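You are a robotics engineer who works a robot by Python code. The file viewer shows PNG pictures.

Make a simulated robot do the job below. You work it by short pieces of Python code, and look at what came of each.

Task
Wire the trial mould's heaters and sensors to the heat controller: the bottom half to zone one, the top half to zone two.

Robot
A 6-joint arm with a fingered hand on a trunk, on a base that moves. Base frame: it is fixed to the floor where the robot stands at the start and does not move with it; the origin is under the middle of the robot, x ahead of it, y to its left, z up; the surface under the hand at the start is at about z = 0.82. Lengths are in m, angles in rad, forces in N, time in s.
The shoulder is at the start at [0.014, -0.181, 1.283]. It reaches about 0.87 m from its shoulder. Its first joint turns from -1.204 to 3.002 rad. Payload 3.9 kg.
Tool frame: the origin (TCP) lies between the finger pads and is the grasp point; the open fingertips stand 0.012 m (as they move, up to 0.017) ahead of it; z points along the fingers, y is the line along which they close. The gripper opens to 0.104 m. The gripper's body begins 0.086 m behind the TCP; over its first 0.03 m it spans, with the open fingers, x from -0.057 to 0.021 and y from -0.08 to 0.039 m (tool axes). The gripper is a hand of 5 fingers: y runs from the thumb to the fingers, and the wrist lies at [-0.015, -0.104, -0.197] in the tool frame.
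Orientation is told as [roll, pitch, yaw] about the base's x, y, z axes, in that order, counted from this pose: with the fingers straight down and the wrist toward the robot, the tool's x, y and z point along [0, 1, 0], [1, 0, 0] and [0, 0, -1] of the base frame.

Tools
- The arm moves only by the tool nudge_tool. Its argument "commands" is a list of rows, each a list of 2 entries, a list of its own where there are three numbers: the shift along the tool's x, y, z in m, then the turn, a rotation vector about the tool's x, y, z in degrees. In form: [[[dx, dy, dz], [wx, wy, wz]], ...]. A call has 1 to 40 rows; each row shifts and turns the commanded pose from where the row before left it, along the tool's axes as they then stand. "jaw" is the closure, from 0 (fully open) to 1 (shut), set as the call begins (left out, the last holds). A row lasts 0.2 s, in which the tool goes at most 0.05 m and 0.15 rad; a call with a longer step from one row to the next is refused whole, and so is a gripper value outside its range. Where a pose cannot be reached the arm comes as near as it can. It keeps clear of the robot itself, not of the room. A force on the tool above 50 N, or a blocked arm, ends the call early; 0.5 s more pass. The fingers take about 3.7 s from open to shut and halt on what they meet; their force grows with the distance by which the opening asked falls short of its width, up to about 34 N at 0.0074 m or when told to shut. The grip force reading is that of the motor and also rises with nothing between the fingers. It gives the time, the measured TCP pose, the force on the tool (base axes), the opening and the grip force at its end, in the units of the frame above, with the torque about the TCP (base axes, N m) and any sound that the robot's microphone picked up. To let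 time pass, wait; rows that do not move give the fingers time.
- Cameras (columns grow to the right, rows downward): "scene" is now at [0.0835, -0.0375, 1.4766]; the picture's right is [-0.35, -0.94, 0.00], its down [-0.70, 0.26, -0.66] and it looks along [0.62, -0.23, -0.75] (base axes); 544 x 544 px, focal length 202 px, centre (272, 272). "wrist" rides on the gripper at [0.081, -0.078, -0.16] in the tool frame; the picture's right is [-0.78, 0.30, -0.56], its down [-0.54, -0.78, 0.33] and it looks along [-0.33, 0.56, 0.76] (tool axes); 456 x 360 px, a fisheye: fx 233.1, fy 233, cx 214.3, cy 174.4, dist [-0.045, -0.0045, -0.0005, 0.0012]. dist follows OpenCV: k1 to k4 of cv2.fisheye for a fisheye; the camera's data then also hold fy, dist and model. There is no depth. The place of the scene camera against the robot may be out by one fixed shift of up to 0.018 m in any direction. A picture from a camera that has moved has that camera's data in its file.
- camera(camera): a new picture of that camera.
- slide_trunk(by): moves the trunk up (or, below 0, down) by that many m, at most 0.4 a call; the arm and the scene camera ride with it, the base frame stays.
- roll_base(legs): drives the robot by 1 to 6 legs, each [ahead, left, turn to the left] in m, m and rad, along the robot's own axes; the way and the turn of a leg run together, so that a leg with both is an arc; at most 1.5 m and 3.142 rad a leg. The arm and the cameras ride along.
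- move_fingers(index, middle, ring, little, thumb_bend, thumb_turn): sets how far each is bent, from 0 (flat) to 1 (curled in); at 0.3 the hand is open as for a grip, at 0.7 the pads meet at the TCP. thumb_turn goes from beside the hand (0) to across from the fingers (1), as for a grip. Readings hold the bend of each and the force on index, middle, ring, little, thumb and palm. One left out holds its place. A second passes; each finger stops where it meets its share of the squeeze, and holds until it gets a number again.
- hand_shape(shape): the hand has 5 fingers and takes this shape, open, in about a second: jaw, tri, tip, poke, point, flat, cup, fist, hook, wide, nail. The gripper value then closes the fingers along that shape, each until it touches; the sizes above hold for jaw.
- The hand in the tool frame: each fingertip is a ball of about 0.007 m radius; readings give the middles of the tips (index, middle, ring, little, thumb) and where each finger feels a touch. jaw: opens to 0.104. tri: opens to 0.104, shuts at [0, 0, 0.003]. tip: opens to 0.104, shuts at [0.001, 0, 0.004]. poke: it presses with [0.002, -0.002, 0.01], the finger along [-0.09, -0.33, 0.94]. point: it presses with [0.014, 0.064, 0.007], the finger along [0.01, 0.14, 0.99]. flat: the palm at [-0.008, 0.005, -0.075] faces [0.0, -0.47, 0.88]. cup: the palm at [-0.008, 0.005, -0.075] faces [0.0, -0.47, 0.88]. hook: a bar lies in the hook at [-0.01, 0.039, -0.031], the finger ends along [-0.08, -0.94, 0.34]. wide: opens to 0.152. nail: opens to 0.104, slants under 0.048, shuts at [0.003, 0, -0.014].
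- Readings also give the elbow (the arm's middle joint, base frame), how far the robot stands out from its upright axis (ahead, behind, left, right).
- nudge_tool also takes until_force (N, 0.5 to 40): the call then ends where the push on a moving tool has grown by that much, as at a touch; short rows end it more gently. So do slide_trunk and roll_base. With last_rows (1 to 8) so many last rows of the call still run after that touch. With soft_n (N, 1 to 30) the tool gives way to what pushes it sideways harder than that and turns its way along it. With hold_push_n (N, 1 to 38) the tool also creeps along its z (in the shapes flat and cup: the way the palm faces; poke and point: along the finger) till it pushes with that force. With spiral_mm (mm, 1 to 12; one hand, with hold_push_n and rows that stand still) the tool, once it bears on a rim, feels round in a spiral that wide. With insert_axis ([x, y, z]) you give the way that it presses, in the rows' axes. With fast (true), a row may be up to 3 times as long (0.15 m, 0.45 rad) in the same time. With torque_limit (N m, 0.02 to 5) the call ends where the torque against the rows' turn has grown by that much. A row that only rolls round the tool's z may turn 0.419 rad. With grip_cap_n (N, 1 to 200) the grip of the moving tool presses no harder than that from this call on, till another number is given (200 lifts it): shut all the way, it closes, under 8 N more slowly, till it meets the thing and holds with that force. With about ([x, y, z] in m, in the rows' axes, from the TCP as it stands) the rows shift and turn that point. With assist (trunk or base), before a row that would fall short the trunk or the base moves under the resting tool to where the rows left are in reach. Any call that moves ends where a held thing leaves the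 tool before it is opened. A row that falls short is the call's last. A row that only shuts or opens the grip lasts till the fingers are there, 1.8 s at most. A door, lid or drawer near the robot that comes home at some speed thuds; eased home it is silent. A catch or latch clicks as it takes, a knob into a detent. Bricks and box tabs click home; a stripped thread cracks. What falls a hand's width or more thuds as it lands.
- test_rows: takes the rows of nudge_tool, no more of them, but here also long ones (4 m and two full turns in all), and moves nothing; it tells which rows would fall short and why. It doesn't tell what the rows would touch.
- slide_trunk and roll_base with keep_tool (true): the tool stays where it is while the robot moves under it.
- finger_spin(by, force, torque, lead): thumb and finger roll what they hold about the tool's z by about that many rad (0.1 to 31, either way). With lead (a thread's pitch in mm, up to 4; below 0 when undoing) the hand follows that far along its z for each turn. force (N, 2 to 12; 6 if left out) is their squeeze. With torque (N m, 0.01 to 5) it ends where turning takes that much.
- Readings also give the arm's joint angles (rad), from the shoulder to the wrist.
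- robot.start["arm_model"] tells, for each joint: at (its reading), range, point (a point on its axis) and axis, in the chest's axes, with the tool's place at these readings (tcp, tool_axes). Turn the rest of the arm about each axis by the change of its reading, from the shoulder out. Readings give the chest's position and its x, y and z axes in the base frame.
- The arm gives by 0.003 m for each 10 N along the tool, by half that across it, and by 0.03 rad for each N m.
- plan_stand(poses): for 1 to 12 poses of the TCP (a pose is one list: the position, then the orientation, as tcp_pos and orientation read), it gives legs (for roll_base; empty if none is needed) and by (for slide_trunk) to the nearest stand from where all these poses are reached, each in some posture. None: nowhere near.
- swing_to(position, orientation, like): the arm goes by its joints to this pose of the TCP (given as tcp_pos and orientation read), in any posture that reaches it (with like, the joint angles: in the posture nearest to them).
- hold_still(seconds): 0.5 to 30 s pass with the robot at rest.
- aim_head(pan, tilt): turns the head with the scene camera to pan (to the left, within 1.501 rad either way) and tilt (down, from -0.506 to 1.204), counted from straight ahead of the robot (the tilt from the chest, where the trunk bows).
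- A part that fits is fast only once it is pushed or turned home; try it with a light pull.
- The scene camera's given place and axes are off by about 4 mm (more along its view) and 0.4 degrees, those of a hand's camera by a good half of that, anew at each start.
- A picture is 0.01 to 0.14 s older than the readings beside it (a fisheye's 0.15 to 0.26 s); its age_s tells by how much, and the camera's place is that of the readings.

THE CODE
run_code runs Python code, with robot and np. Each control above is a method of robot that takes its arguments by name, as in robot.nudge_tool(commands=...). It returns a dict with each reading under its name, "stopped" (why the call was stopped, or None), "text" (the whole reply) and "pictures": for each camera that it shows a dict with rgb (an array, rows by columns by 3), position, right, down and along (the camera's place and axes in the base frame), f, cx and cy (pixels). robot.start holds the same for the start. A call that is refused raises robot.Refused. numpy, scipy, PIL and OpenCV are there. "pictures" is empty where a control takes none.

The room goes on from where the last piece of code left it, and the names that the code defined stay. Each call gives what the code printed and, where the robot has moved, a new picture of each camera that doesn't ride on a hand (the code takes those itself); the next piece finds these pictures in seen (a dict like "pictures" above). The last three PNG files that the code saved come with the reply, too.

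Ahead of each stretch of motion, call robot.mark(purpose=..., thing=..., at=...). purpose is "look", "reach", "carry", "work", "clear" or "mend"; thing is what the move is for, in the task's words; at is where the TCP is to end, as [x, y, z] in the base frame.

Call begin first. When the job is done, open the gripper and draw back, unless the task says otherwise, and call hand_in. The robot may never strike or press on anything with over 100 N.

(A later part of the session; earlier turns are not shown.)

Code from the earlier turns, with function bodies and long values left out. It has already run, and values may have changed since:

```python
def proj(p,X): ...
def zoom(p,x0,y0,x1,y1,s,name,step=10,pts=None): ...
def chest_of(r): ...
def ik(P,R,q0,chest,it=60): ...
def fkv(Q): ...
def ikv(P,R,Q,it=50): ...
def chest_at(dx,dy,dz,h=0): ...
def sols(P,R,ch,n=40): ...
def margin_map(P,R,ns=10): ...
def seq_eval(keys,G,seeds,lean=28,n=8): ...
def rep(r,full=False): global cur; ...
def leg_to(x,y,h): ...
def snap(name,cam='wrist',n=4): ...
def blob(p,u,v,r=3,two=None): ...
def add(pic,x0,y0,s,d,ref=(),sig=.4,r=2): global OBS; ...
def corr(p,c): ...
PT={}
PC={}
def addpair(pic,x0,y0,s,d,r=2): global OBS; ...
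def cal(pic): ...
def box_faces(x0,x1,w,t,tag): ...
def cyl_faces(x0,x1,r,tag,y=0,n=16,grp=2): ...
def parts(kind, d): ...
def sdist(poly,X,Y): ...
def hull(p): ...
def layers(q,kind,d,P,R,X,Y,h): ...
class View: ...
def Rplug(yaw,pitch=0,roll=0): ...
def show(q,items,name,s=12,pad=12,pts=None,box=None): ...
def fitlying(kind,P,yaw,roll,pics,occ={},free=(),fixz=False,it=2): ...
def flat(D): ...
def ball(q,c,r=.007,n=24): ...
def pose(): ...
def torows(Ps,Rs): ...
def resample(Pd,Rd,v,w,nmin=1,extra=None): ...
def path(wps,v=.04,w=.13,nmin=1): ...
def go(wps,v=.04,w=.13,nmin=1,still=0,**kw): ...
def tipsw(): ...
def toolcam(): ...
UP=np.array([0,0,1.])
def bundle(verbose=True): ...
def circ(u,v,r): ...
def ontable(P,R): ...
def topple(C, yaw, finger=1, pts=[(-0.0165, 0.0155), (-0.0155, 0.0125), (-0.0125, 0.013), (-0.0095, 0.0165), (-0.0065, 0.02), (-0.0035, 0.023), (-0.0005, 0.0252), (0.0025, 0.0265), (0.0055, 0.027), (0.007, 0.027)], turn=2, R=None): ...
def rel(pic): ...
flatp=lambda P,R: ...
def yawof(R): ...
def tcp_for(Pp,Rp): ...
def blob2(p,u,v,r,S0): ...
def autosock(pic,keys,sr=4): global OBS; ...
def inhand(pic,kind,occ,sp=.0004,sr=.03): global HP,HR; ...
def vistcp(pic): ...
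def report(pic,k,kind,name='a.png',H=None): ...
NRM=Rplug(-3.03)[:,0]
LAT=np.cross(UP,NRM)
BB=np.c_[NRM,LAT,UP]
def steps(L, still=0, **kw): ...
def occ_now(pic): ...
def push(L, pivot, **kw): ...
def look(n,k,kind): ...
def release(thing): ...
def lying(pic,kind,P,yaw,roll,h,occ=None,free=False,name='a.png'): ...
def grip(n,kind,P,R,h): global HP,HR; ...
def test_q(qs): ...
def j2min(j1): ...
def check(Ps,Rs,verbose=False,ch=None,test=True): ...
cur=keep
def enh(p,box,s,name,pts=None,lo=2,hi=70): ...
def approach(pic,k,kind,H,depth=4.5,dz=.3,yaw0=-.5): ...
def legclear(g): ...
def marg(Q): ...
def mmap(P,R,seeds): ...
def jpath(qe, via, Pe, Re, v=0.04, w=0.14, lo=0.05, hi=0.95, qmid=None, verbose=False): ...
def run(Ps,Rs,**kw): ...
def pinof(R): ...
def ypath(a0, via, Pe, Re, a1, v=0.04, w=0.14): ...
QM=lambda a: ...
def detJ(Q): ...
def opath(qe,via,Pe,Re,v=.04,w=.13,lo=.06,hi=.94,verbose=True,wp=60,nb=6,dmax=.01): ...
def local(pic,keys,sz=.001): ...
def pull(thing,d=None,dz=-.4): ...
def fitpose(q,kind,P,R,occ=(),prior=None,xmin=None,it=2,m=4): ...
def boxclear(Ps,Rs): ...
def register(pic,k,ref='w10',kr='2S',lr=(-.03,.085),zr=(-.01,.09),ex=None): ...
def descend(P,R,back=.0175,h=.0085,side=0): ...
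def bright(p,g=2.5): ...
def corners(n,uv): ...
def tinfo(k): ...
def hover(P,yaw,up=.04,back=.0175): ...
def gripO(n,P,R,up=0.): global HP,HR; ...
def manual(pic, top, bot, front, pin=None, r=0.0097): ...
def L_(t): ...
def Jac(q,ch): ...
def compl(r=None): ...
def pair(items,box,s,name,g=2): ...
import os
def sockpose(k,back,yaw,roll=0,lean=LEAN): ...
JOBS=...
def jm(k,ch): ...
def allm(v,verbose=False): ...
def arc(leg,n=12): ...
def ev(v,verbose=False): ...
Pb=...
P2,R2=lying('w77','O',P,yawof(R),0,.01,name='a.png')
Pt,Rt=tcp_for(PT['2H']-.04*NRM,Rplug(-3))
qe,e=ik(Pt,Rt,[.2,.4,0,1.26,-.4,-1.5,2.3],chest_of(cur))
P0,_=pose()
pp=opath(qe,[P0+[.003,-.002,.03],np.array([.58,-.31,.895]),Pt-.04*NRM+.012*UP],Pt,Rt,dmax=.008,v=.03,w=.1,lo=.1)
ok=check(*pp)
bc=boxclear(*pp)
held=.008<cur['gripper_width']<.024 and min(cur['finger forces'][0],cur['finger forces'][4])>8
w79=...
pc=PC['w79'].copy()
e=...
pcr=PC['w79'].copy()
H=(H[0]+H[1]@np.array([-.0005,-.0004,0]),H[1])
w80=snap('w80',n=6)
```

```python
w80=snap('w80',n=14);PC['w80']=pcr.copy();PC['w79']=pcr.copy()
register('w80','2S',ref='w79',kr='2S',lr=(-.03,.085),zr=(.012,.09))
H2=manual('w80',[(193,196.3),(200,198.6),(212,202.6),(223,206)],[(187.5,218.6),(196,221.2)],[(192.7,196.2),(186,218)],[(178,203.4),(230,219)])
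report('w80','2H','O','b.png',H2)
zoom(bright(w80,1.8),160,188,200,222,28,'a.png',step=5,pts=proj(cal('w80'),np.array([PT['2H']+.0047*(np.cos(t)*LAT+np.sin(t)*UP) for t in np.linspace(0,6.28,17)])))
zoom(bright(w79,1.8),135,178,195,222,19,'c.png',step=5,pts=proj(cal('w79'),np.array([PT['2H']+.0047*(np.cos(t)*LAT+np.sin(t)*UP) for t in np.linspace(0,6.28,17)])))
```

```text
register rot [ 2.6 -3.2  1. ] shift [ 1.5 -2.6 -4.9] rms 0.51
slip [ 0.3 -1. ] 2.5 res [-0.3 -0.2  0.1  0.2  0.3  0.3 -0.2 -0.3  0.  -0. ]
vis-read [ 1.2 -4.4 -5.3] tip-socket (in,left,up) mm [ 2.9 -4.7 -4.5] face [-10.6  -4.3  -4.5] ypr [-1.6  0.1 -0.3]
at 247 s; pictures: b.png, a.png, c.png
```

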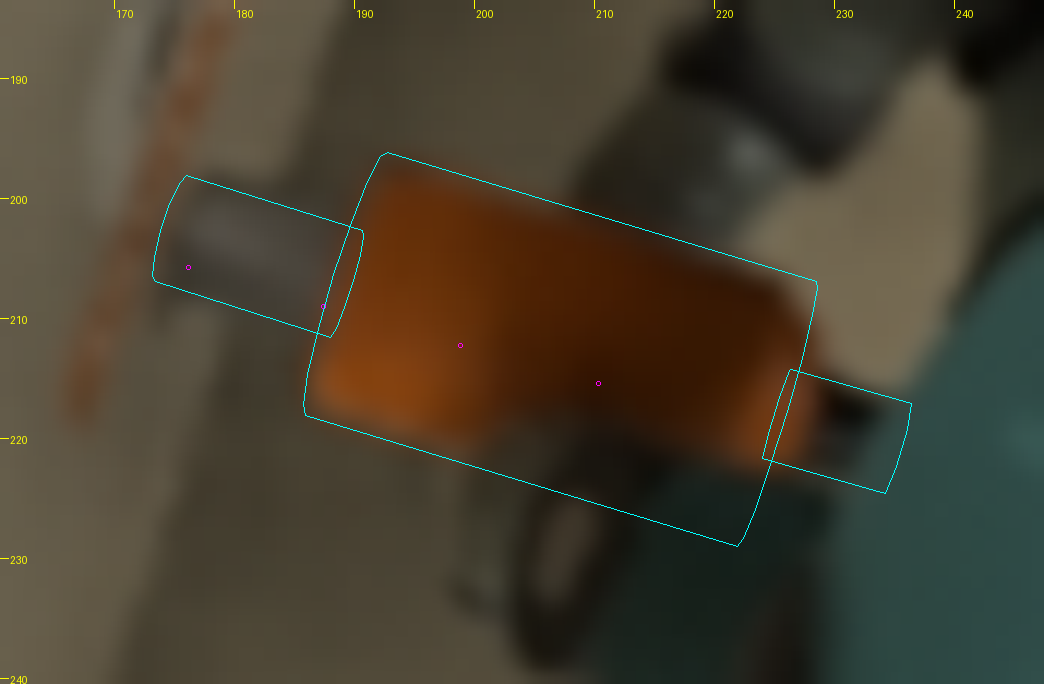

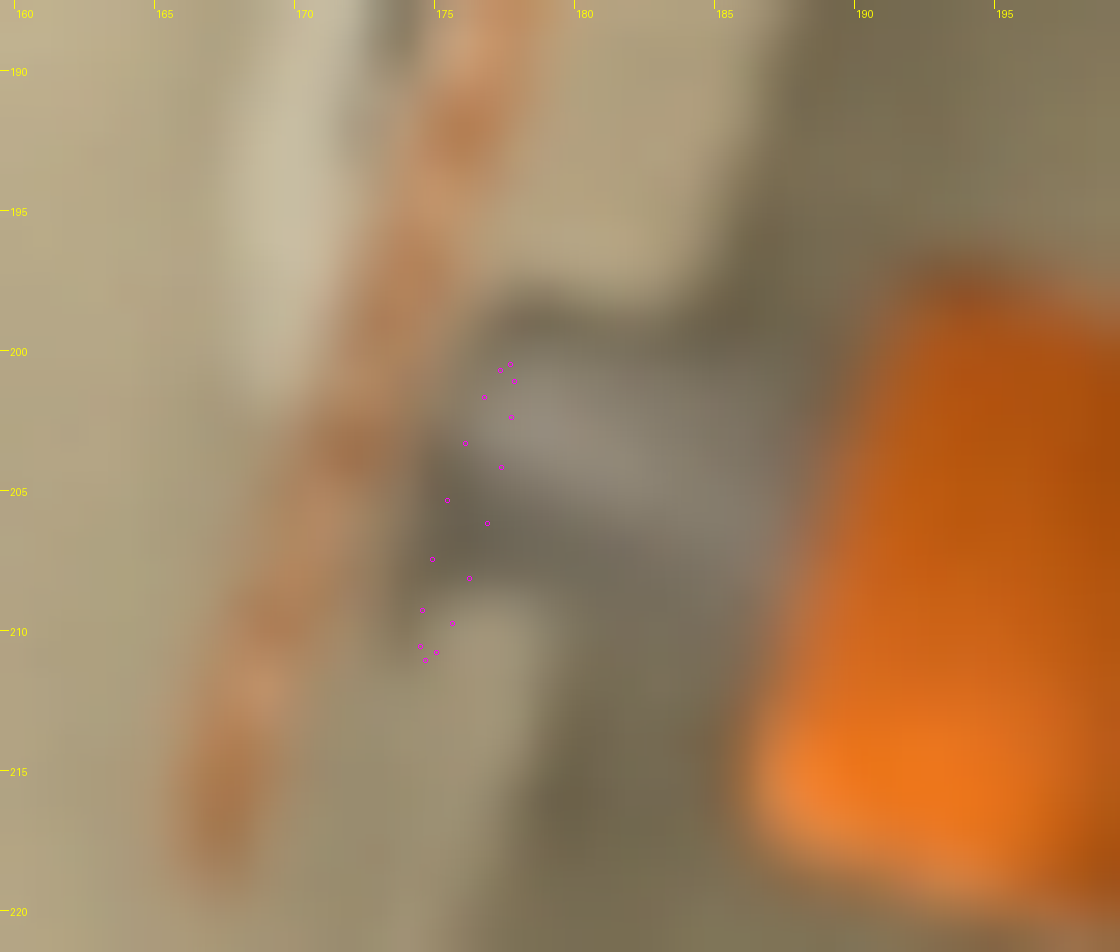

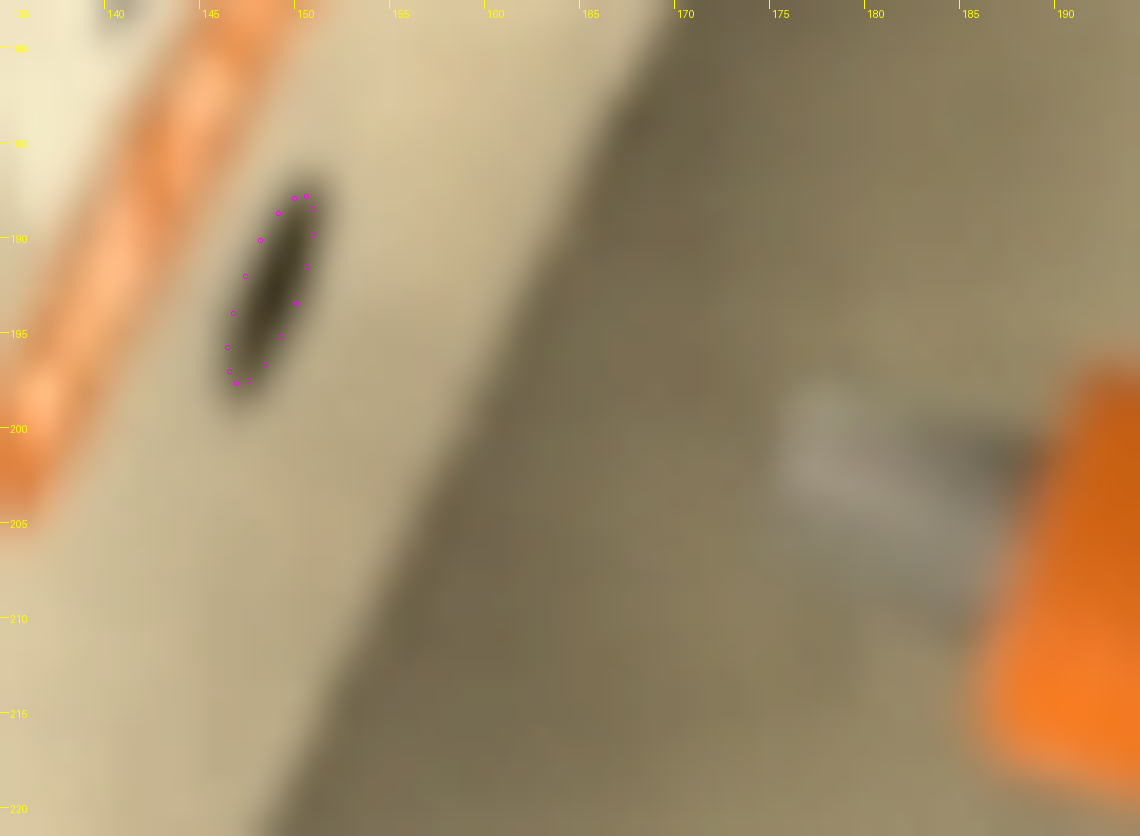

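```python
steps([(-1.8,.5,0),(-.5,1.,.1),(1.2,.5,.1),(1.6,0,0)],until_force=3.5);tinfo('2H')
w81=snap('w81',n=8);zoom(bright(w81,2),150,170,250,250,11,'b.png');pair([w80,w81],(160,188,200,222),15,'a.png',1.8);os.remove('tmp.png')
```

```text
t 248.5 stop None P [0.7454, -0.3322, 0.8687] o [0.486, -0.006, -1.686] F [-1.2, -0.5, -0.9] M [-0.02, -0.03, 0.01] w 0.0129 g 34.3 ff [29.6, 0.1, 0.1, 0.0, 29.4, 0.1] q [0.414, 0.236, 0.0, 1.014, -0.586, -1.396, 2.299] {'touch': [[0.0001, 0.0119, 0.0022], None, None, None, [0.0003, -0.0063, 0.0014]], "joints allow a turn about the tool's z of": [1.047, -1.745]}
   moved [ 1.4 -0.   0.6] tips [-0.0002, 0.0147, 0.0034] [0.0005, -0.0112, 0.0025]
   tips [[-30.6, -12.5, 1.8], [-28.8, 13.3, 2.8]] touch [[-0.1, 2.8, 1.2], [-1.0, -4.8, 0.9]] F [-1.2 -0.6 -0.9] None
at 249 s; pictures: scene, b.png, a.png
```

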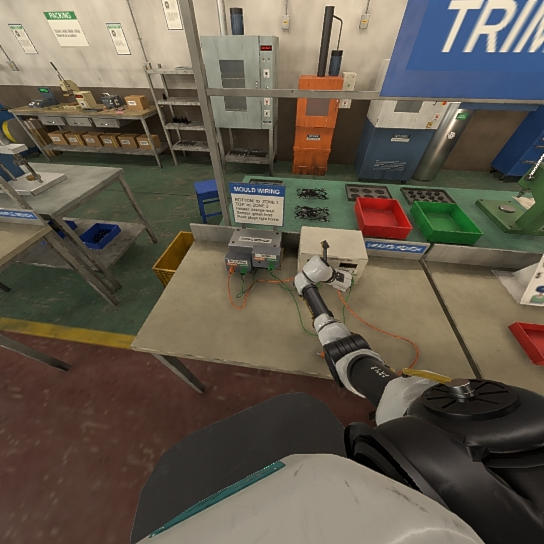

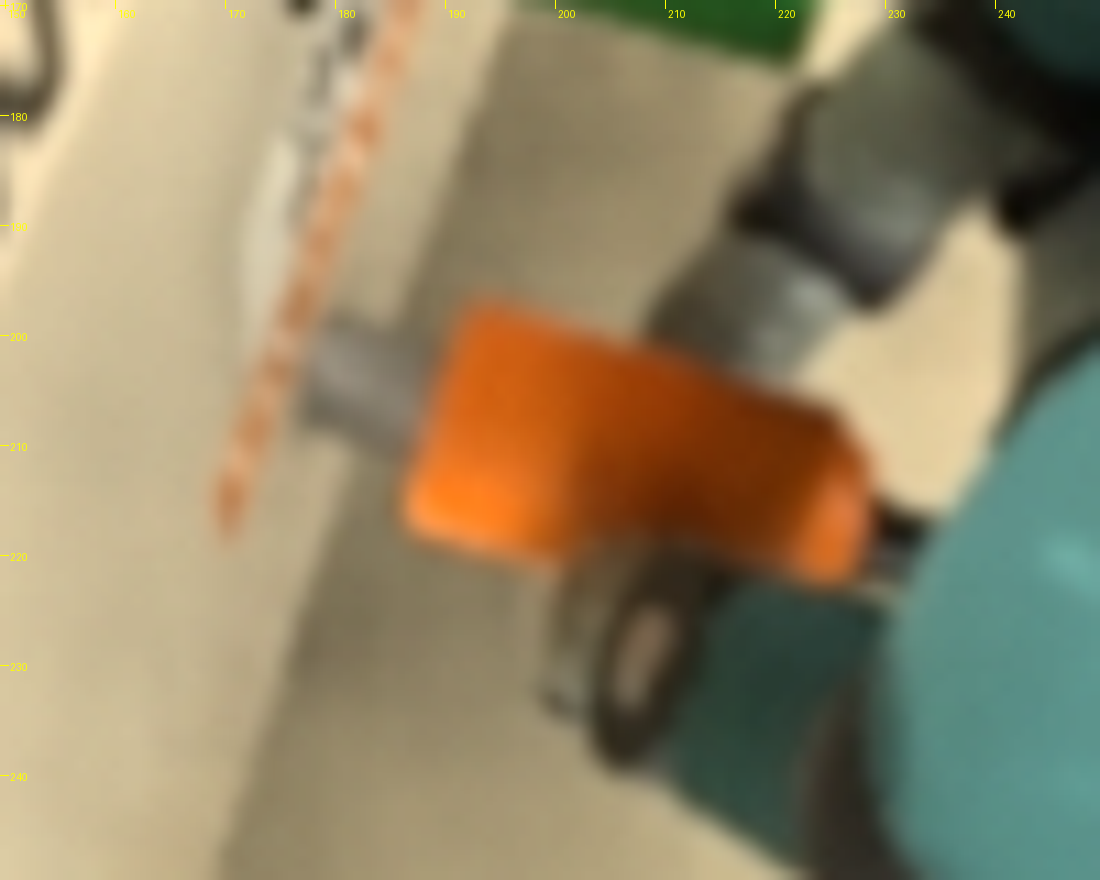

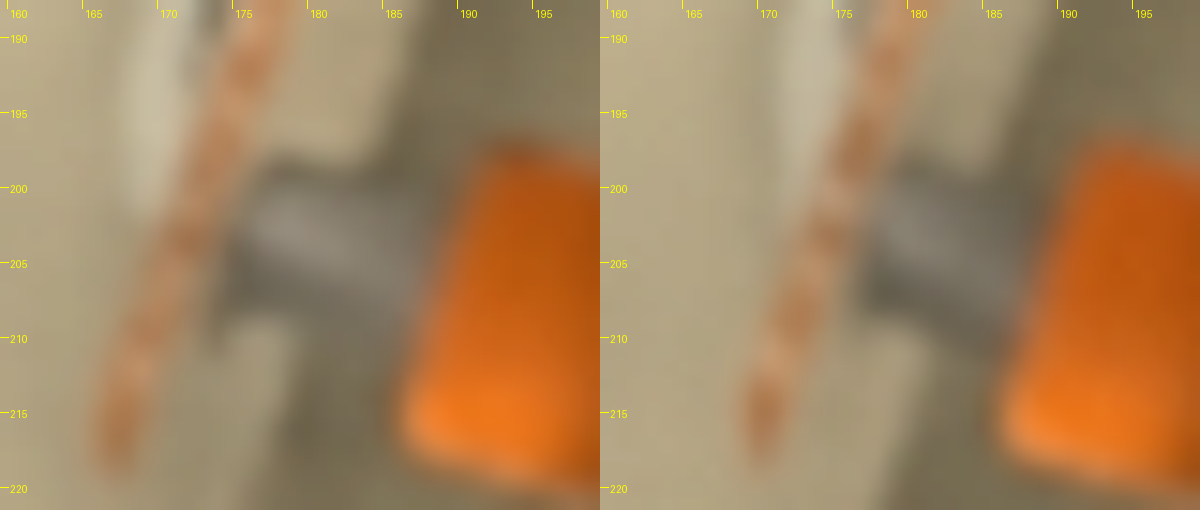

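```python
S1=[(2,.3,.3,-1.),(2.1,.5,.3,-1.4),(2.1,.4,.3,-1.2),(2.1,.3,.2,-.8),(2.1,.3,.2,-.6)]
S2=[(1.8,.5,.2,-1),(1.8,.7,.2,-1),(1.8,.6,.2,-1),(2,.4,.2,-.5),(2,.2,.1,0),(1.5,.2,.1,0),(1.5,.5,.2,0),(1.5,.5,.2,0),(1.,.3,.2,0)]
push(S1,PT['2H'],until_force=9.);tinfo('2H')
w82=snap('w82',n=3);F=BB.T@np.array(cur['force'])
if not cur['stopped'] and F[0]>-9 and -4<F[1]<.3:
    push(S2,PT['2H'],until_force=13.);tinfo('2H')
w83=snap('w83',n=6);pair([w82,w83],(170,180,245,240),8,'a.png',1.8);os.remove('tmp.png')
```

```text
t 249.9 stop None P [0.7519, -0.3312, 0.8703] o [0.481, -0.009, -1.773] F [-9.1, -0.6, -1.1] M [0.0, 0.03, -0.06] w 0.014 g 34.0 ff [29.2, 0.1, 0.0, 0.1, 27.2, 0.1] q [0.499, 0.22, 0.0, 0.885, -0.607, -1.422, 2.374] {'touch': [[0.0002, 0.0119, 0.0028], None, None, None, [-0.0016, -0.006, 0.0022]], "joints allow a turn about the tool's z of": [0.873, -1.92]}
   moved [6.4 1.3 1.6] tips [0.0, 0.0157, 0.0037] [-0.0022, -0.0105, 0.0009]
   tips [[-25.3, -12.2, 3.3], [-24.6, 14.2, 4.5]] touch [[0.3, 3.8, 0.9], [0.5, -4.6, -0.8]] F [-9.1 -1.1 -1.1] None
at 250 s; pictures: scene, a.png
```

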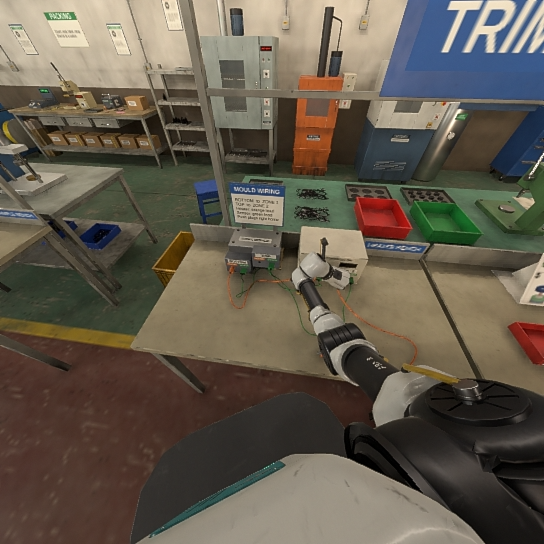

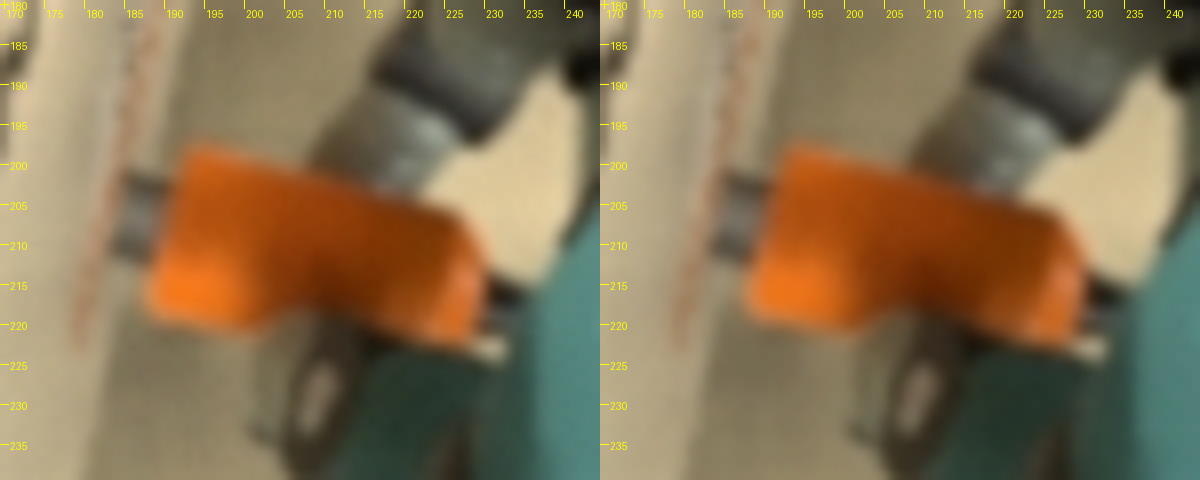

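```python
push([(1.8,0,0,0),(2,.2,0,0),(2,.3,.1,-.3),(2,.3,.1,-.3),(1.8,.4,.2,-.3),(1.5,.4,.2,0),(1.2,.4,.2,0)],PT['2H'],until_force=10.);tinfo('2H')
w84=snap('w84',n=6);pair([w83,w84],(170,180,245,240),8,'a.png',1.8);os.remove('tmp.png')
```

```text
t 251.9 stop None P [0.761, -0.3287, 0.869] o [0.481, -0.015, -1.791] F [-16.5, -1.3, -0.7] M [-0.01, 0.05, -0.21] w 0.0158 g 33.9 ff [28.2, 0.1, 0.1, 0.0, 25.9, 0.0] q [0.56, 0.216, 0.0, 0.778, -0.627, -1.395, 2.407] {'touch': [[-0.001, 0.0162, 0.0043], None, None, None, [-0.0036, -0.002, 0.0008]], "joints allow a turn about the tool's z of": [0.873, -1.92], 'heard': 'snap'}
   moved [ 9.   3.  -1.3] tips [-0.0006, 0.0193, 0.0039] [-0.005, -0.0069, -0.0004]
   tips [[-17.6, -12.7, 1.7], [-19.1, 14.1, 3.0]] touch [[0.3, 3.1, -0.6], [1.0, -5.1, -0.3]] F [-16.4  -2.2  -0.7] snap
at 252 s; pictures: scene, a.png
```

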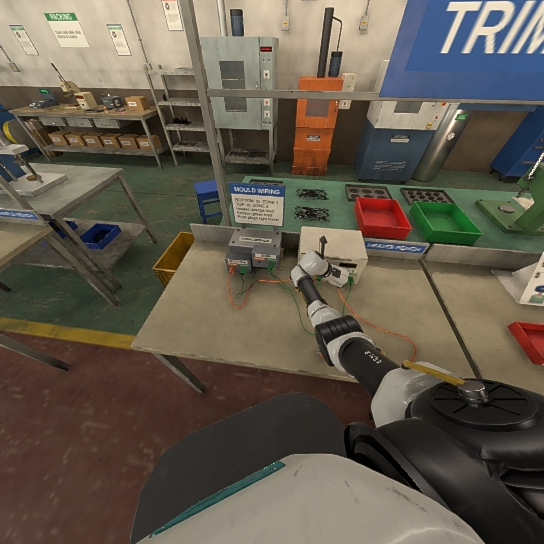

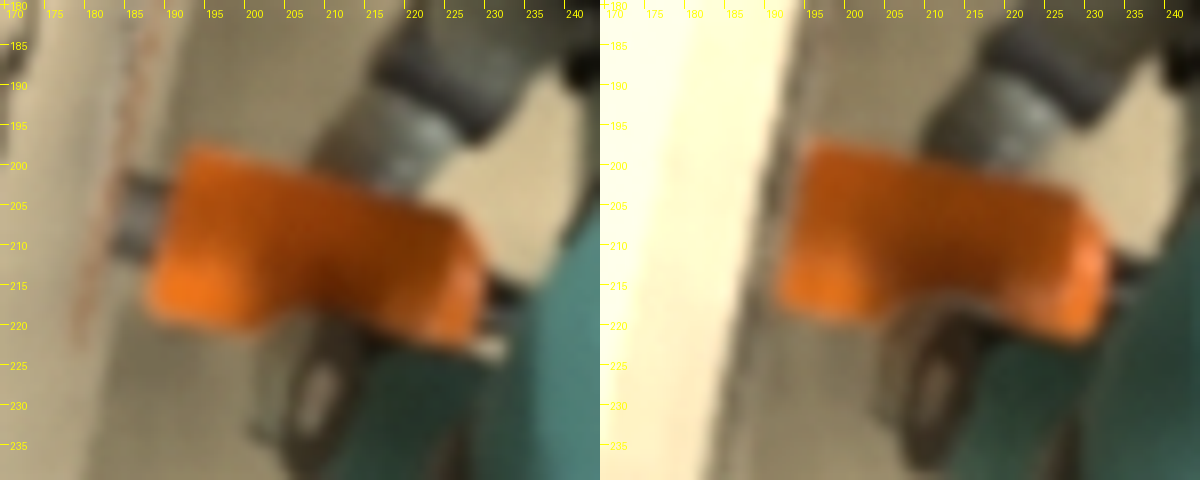

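```python
robot.mark(purpose='work',thing='light pull on the ZONE 2 heater plug',at=(pose()[0]-.004*NRM).tolist())
push([(-14.7*f,-4.3*f,-3.2*f,0) for f in (.2,.26,.24,.15,.1,.05)]+[(0,0,0,0)]*2,PT['2H']);tinfo('2H')
F=BB.T@np.array(cur['mean force'])
if F[0]<2.3 and not cur.get('heard'):
    steps([(-(3.8-F[0])*.6,0,0)],still=2);tinfo('2H');F=BB.T@np.array(cur['mean force'])
w85=snap('w85',n=6)
if F[0]>2.2 and not cur.get('heard'):
    P0,_=pose();robot.mark(purpose='clear',thing='the ZONE 2 heater plug',at=(P0-.02*NRM+.04*UP).tolist())
    off=(cur['fingertips'][0][1]+cur['fingertips'][4][1])*500
    steps([(0,-off*f,1.*f) for f in (.15,.3,.3,.25)],jaw=.715);tinfo('2H')
w86=snap('w86',n=6);pair([w85,w86],(170,180,245,240),8,'a.png',1.8);os.remove('tmp.png')
s17=snap('s17',cam='scene',n=4);zoom(s17,220,220,460,420,5,'c.png')
```

```text
t 253.6 stop None P [0.7576, -0.3298, 0.8679] o [0.492, -0.01, -1.78] F [5.1, 0.9, 0.2] M [-0.02, -0.02, 0.01] w 0.0168 g 33.6 ff [27.7, 0.0, 0.0, 0.1, 28.1, 0.0] q [0.511, 0.218, 0.0, 0.859, -0.621, -1.405, 2.398] {'mean force': [4.34, 0.1, 0.13], 'touch': [[-0.0006, 0.0151, 0.0034], None, None, None, [-0.0025, -0.0036, 0.0009]], "joints allow a turn about the tool's z of": [0.873, -1.92]}
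   moved [-3.3 -1.3 -1.1] tips [0.0013, 0.0191, 0.0035] [-0.0022, -0.0062, -0.0006]
   tips [[-19.2, -14.0, 1.7], [-20.2, 11.8, 3.4]] touch [[-1.1, 4.2, -0.8], [0.0, -2.7, -1.4]] F [4.3 0.3 0.1] None
t 254.9 stop None P [0.7544, -0.3368, 0.8677] o [0.49, -0.009, -1.781] F [0.4, -0.2, -0.4] M [0.01, 0.0, 0.01] w 0.0297 g 0.1 ff [0.0, 0.0, 0.0, 0.0, 0.0, 0.0] q [0.497, 0.23, 0.0, 0.88, -0.606, -1.412, 2.388] {"joints allow a turn about the tool's z of": [0.873, -1.92]}
   moved [-2.8 -7.2 -0.2] tips [0.0002, 0.0214, 0.0045] [-0.0003, -0.0235, 0.0026]
   tips [[-22.9, -23.4, 0.1], [-17.2, 21.2, 1.2]] touch [None, None] F [ 0.4 -0.2 -0.4] None
at 255 s; pictures: scene, a.png, c.png
```

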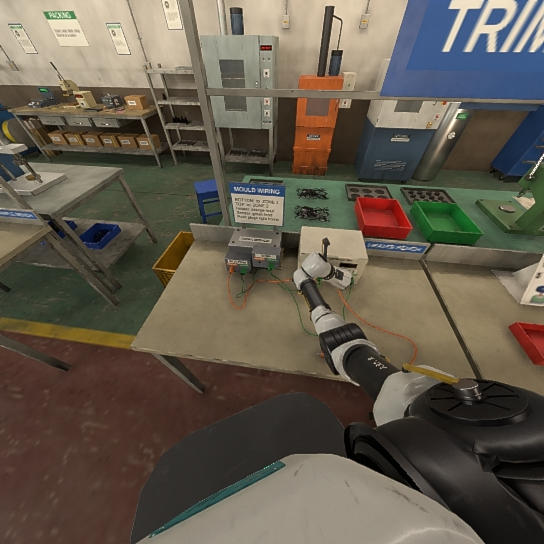

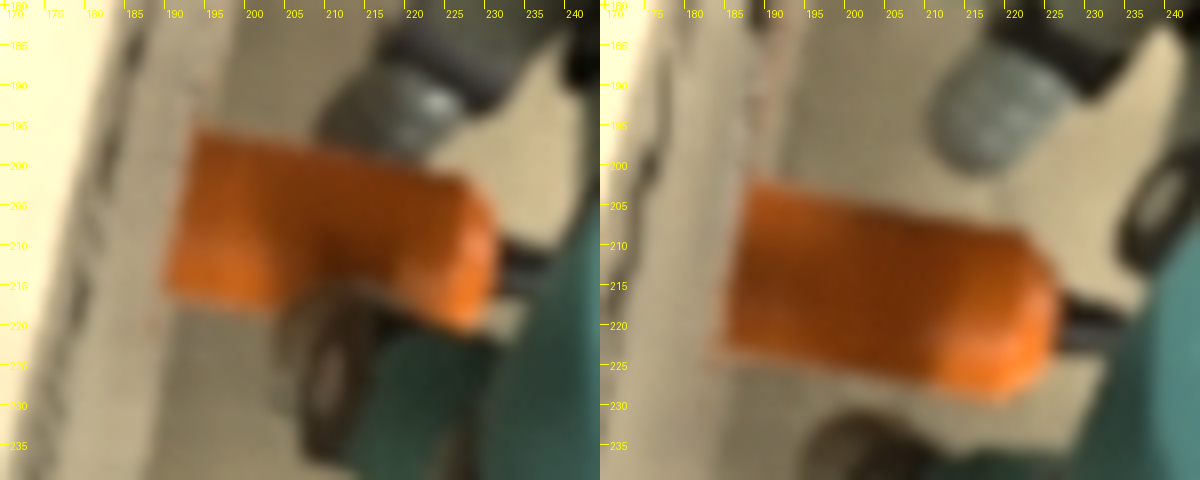

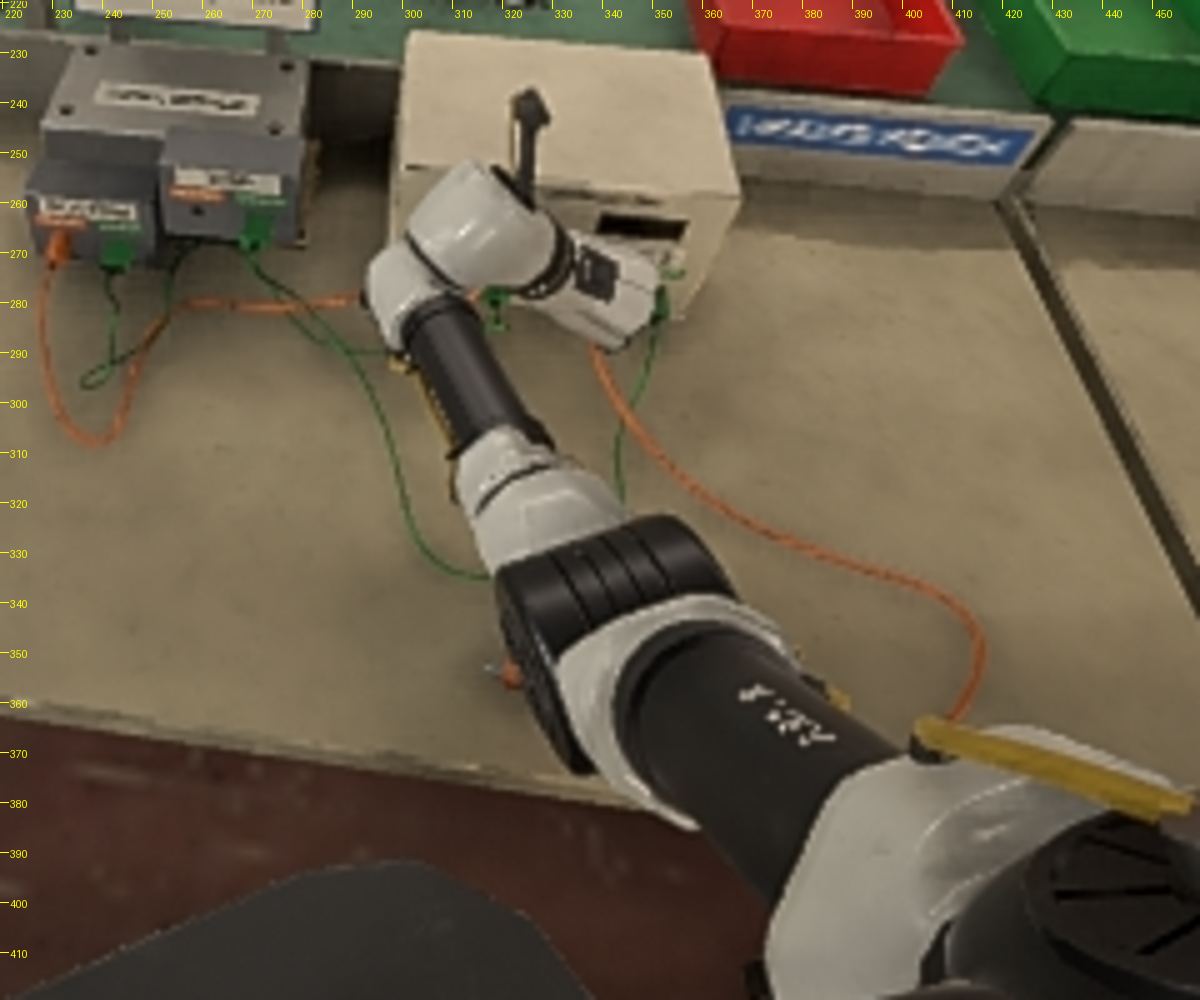

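```python
print(proj(cal('s17'),Pb))
Ph,Rh=hover(Pb,80.2,back=.0205);P0,_=pose()
qe,e=ik(Ph,Rh,[-.9,.6,0,2,-.4,-.4,1.7],chest_of(cur));print(qe,e,marg(qe))
pp=opath(qe,[P0-.022*NRM+.032*UP,np.array([.58,-.31,.915]),Ph+[.02,-.003,.022]],Ph,Rh,dmax=.008,v=.035,w=.11,lo=.12);ok=check(*pp);bc=boxclear(*pp)
if ok and bc>=6:
    robot.mark(purpose='reach',thing='the other orange plug of the ZONE 2 heater lead',at=(Ph-.04*UP).tolist())
    run(*pp)
    w87=snap('w87',n=6);P,R=lying('w87','O',Pb,80.2,0,.01)
    zoom(w87,0,0,456,360,2,'b.png',step=20)
    s18=snap('s18',cam='scene',n=4);zoom(s18,220,220,460,420,5,'c.png')
```

```text
[[321.4931 353.3143]]
[-0.8993  0.5945  0.      2.1213 -0.2147 -0.4853  1.5488] 7.646390674209371e-05 [0.2527]
det ends [-0.0361 -0.0048] min 0.0048 margin 0.25 dev 0.0028
0 [ 0.754 -0.337  0.868] pin -12 0 roll -1 zmin 0.857 xmax 0.767
1 [ 0.752 -0.337  0.876] pin -11 0 roll 0 zmin 0.865 xmax 0.762
2 [ 0.744 -0.335  0.894] pin -8 1 roll 0 zmin 0.884 xmax 0.754
3 [ 0.729 -0.336  0.901] pin -2 2 roll 0 zmin 0.89 xmax 0.736
6 [ 0.668 -0.327  0.909] pin 16 4 roll -2 zmin 0.898 xmax 0.681
9 [ 0.588 -0.312  0.916] pin 34 2 roll -3 zmin 0.904 xmax 0.608
12 [ 0.525 -0.294  0.909] pin 51 0 roll -3 zmin 0.897 xmax 0.548
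15 [ 0.471 -0.277  0.897] pin 69 -1 roll -1 zmin 0.887 xmax 0.502
16 [ 0.457 -0.275  0.888] pin 75 -1 roll 0 zmin 0.878 xmax 0.492
17 [ 0.446 -0.271  0.882] pin 79 -1 roll 0 zmin 0.871 xmax 0.482
18 [ 0.443 -0.272  0.872] pin 80 0 roll 0 zmin 0.861 xmax 0.48
rows 18 margins [0.43, 0.43, 0.42, 0.4, 0.37, 0.34, 0.32, 0.33, 0.34, 0.36, 0.39, 0.41, 0.37, 0.34, 0.32, 0.31, 0.28, 0.25, 0.25] err 0.0001 maxdq 0.17 qend [-0.9   0.59  2.12 -0.21 -0.49  1.55]
  test: every row is in reach
box clearance mm [8, 11, 20, 36, 50, 68, 90, 115, 141, 164, 185, 204, 221, 238, 254, 267, 279, 290, 292]
t 259.8 stop None P [0.4446, -0.269, 0.8727] o [0.496, 0.003, -0.179] F [-0.2, 0.0, 0.1] M [0.0, -0.03, 0.03] w 0.0295 g 0.0 ff [0.1, 0.1, 0.1, 0.1, 0.1, 0.1] q [-0.881, 0.565, 0.0, 2.145, -0.18, -0.522, 1.494] {"joints allow a turn about the tool's z of": [1.745, -0.175]}
   miss mm [1.7 2.9 1. ] deg [ 0.44  0.1  -0.46]
fit [ 0.4455 -0.2478  0.8298] ypr [75.5 -0.  -0. ] rms 2.86
at 260 s; pictures: scene, a.png, b.png, c.png
```

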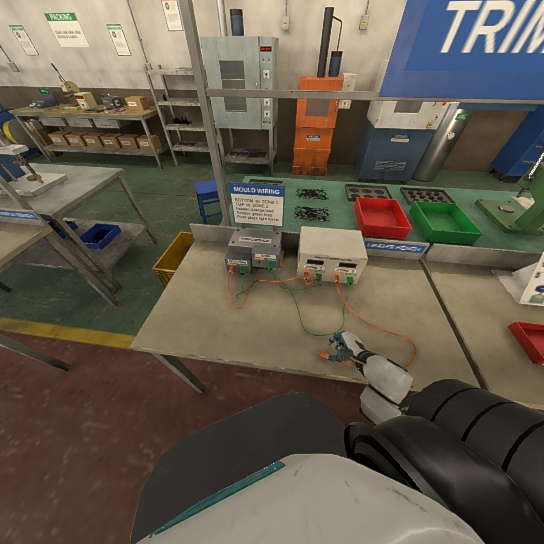

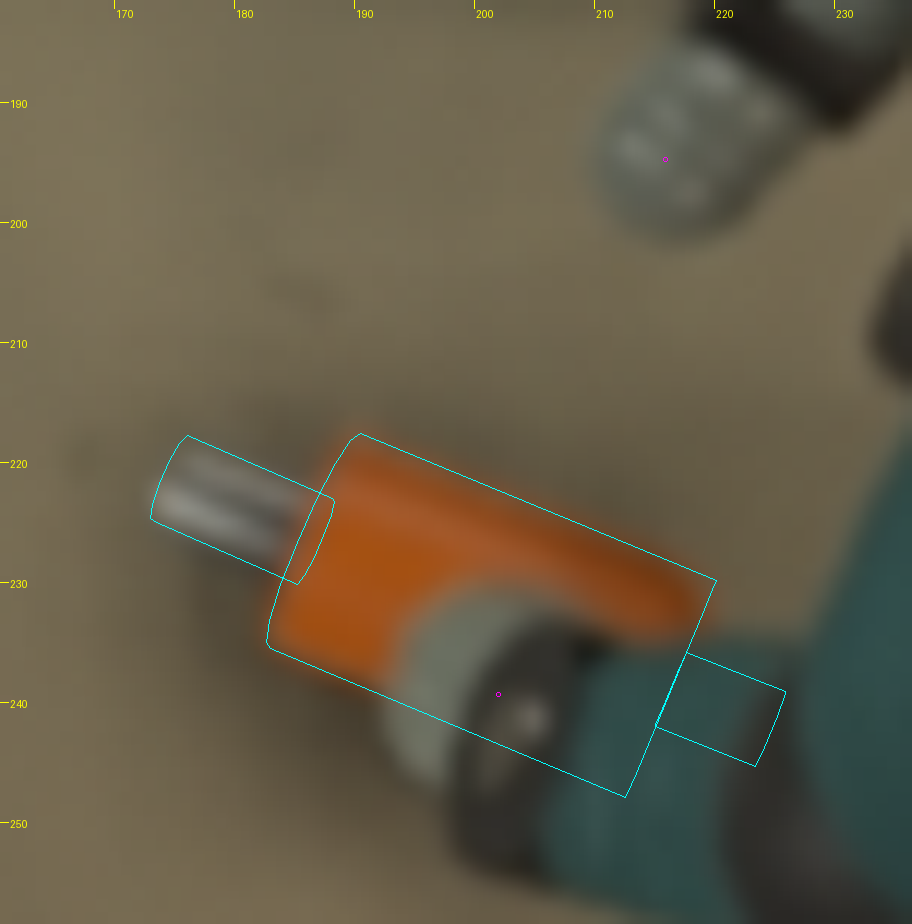

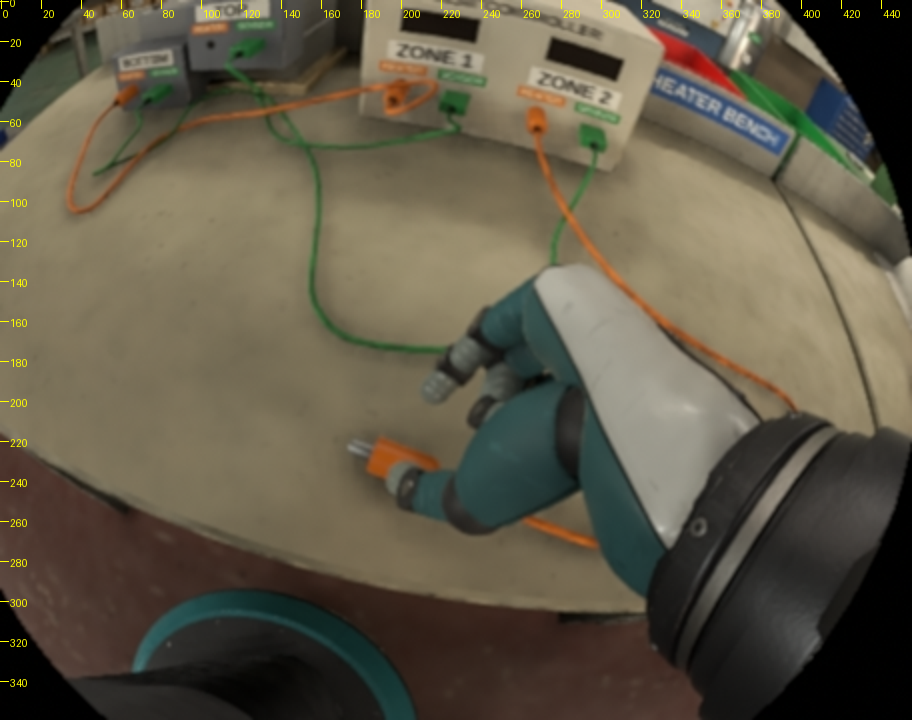

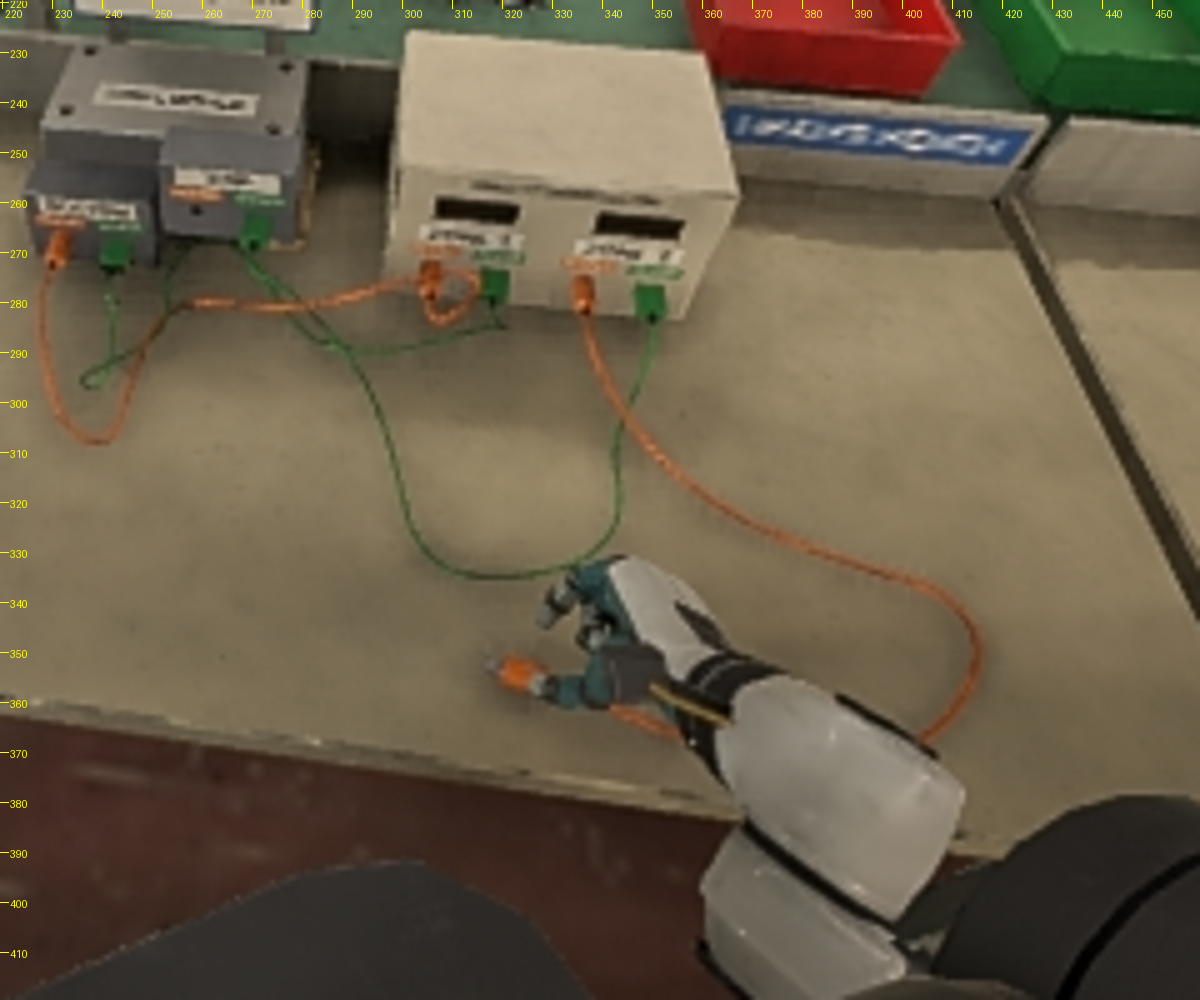

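```python
Pg,Rg=hover(P,yawof(R),up=.0005,back=.0205);ok=check(*path([(Pg,Rg)],v=.01))
if ok:
    descend(P,R,back=.0205,h=.009)
    w88=snap('w88');P2,R2=lying('w88','O',P,yawof(R),0,.01,name='a.png');T=(tipsw()-P2)@R2*1000;print('tips in plug',T.round(1).tolist());m=T.mean(0)
    if -22.5<m[0]<-15 and abs(m[1])<2.5 and -2<m[2]<1.5:
        gripO('w89',P2,R2,.8 if cur['stopped'] else 0.);tinfo('TH')
D=(.11,-.03,.75);print(jm('TH',chest_at(D[0],D[1],.062,D[2])),leg_to(*D))
for D_ in [(.1,-.03,.75),(.1,-.02,.72),(.11,-.01,.72),(.1,0,.7)]:print(D_,jm('TH',chest_at(D_[0],D_[1],.062,D_[2])),ik(*JOBS['TH'][0][1],JOBS['TH'][1],chest_at(D_[0],D_[1],.062,D_[2]))[0].round(2))
```

```text
rows 6 margins [0.28, 0.29, 0.3, 0.32, 0.34, 0.34, 0.33] err 0.0001 maxdq 0.05 qend [-0.8   0.39  2.02 -0.2  -0.48  1.4 ]
  test: every row is in reach
t 262.8 stop stopped in row 11: the force on the tool changed by as much as was asked; the commanded pose now lies on the row's line, as far along as the tool got P [0.4392, -0.2696, 0.8323] o [0.484, -0.003, -0.249] F [0.6, -0.6, 0.4] M [0.02, 0.01, -0.04] w 0.0295 g 0.0 ff [0.0, 0.1, 0.1, 0.1, 0.2, 0.0] q [-0.806, 0.384, 0.0, 2.03, -0.216, -0.49, 1.391] {'touch': [None, None, None, None, [-0.0054, -0.0247, 0.012]], "joints allow a turn about the tool's z of": [2.094, -0.349], 'stopped in row 11': "the force on the tool changed by as much as was asked; the commanded pose now lies on the row's line, as far along as the tool got"}
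   miss mm [-1.  -0.3  0.1] deg [-0.3  -0.1   0.25]
[[ 0.4605 -0.2727  0.8285]
 [ 0.4167 -0.2629  0.8298]]
fit [ 0.442  -0.2492  0.8299] ypr [77.3 -0.2 -0. ] rms 3.65
tips in plug [[-18.8, -23.2, -1.4], [-18.9, 21.7, -0.0]]
t 264.1 stop None P [0.4396, -0.2698, 0.8331] o [0.484, -0.003, -0.249] F [0.5, 0.4, -0.4] M [0.0, 0.01, 0.01] w 0.0107 g 33.9 ff [29.9, 0.1, 0.0, 0.0, 29.7, 0.0] q [-0.81, 0.389, 0.0, 2.032, -0.22, -0.49, 1.4] {'touch': [[0.0002, 0.01, 0.0033], None, None, None, [0.0003, -0.0086, 0.003]], "joints allow a turn about the tool's z of": [2.094, -0.349]}
   moved [ 0.4 -0.2  0.8] tips [0.0008, 0.0135, 0.0041] [0.0002, -0.0126, 0.002]
fit [ 0.4431 -0.2496  0.8298] ypr [76.8 -0.  -0. ] rms 3.63
tips in plug [[-18.1, -14.7, 0.1], [-19.2, 11.4, 1.6]]
[ 0.0166 -0.0016  0.0124]
   tips [[-327.1, -293.8, -73.2], [-353.0, -290.2, -71.7]] touch [[-3.6, -0.2, 0.4], [4.0, -0.2, -0.8]] F [ 0.5  0.4 -0.4] None
0.23913503292530336 [0.057497393139041536, 0.04684449820515101, 0.305]
(0.1, -0.03, 0.75) 0.22736330692528328 [ 0.78  0.11  0.    0.58 -0.65 -1.65  2.69]
(0.1, -0.02, 0.72) 0.22283207697245344 [ 0.79  0.1   0.    0.57 -0.67 -1.63  2.68]
(0.11, -0.01, 0.72) 0.2359010506090207 [ 0.71  0.1   0.    0.71 -0.66 -1.68  2.64]
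(0.1, 0, 0.7) 0.25016741094731687 [ 0.75  0.11  0.    0.64 -0.67 -1.64  2.64]
at 264 s; pictures: scene, a.png, c.png
```

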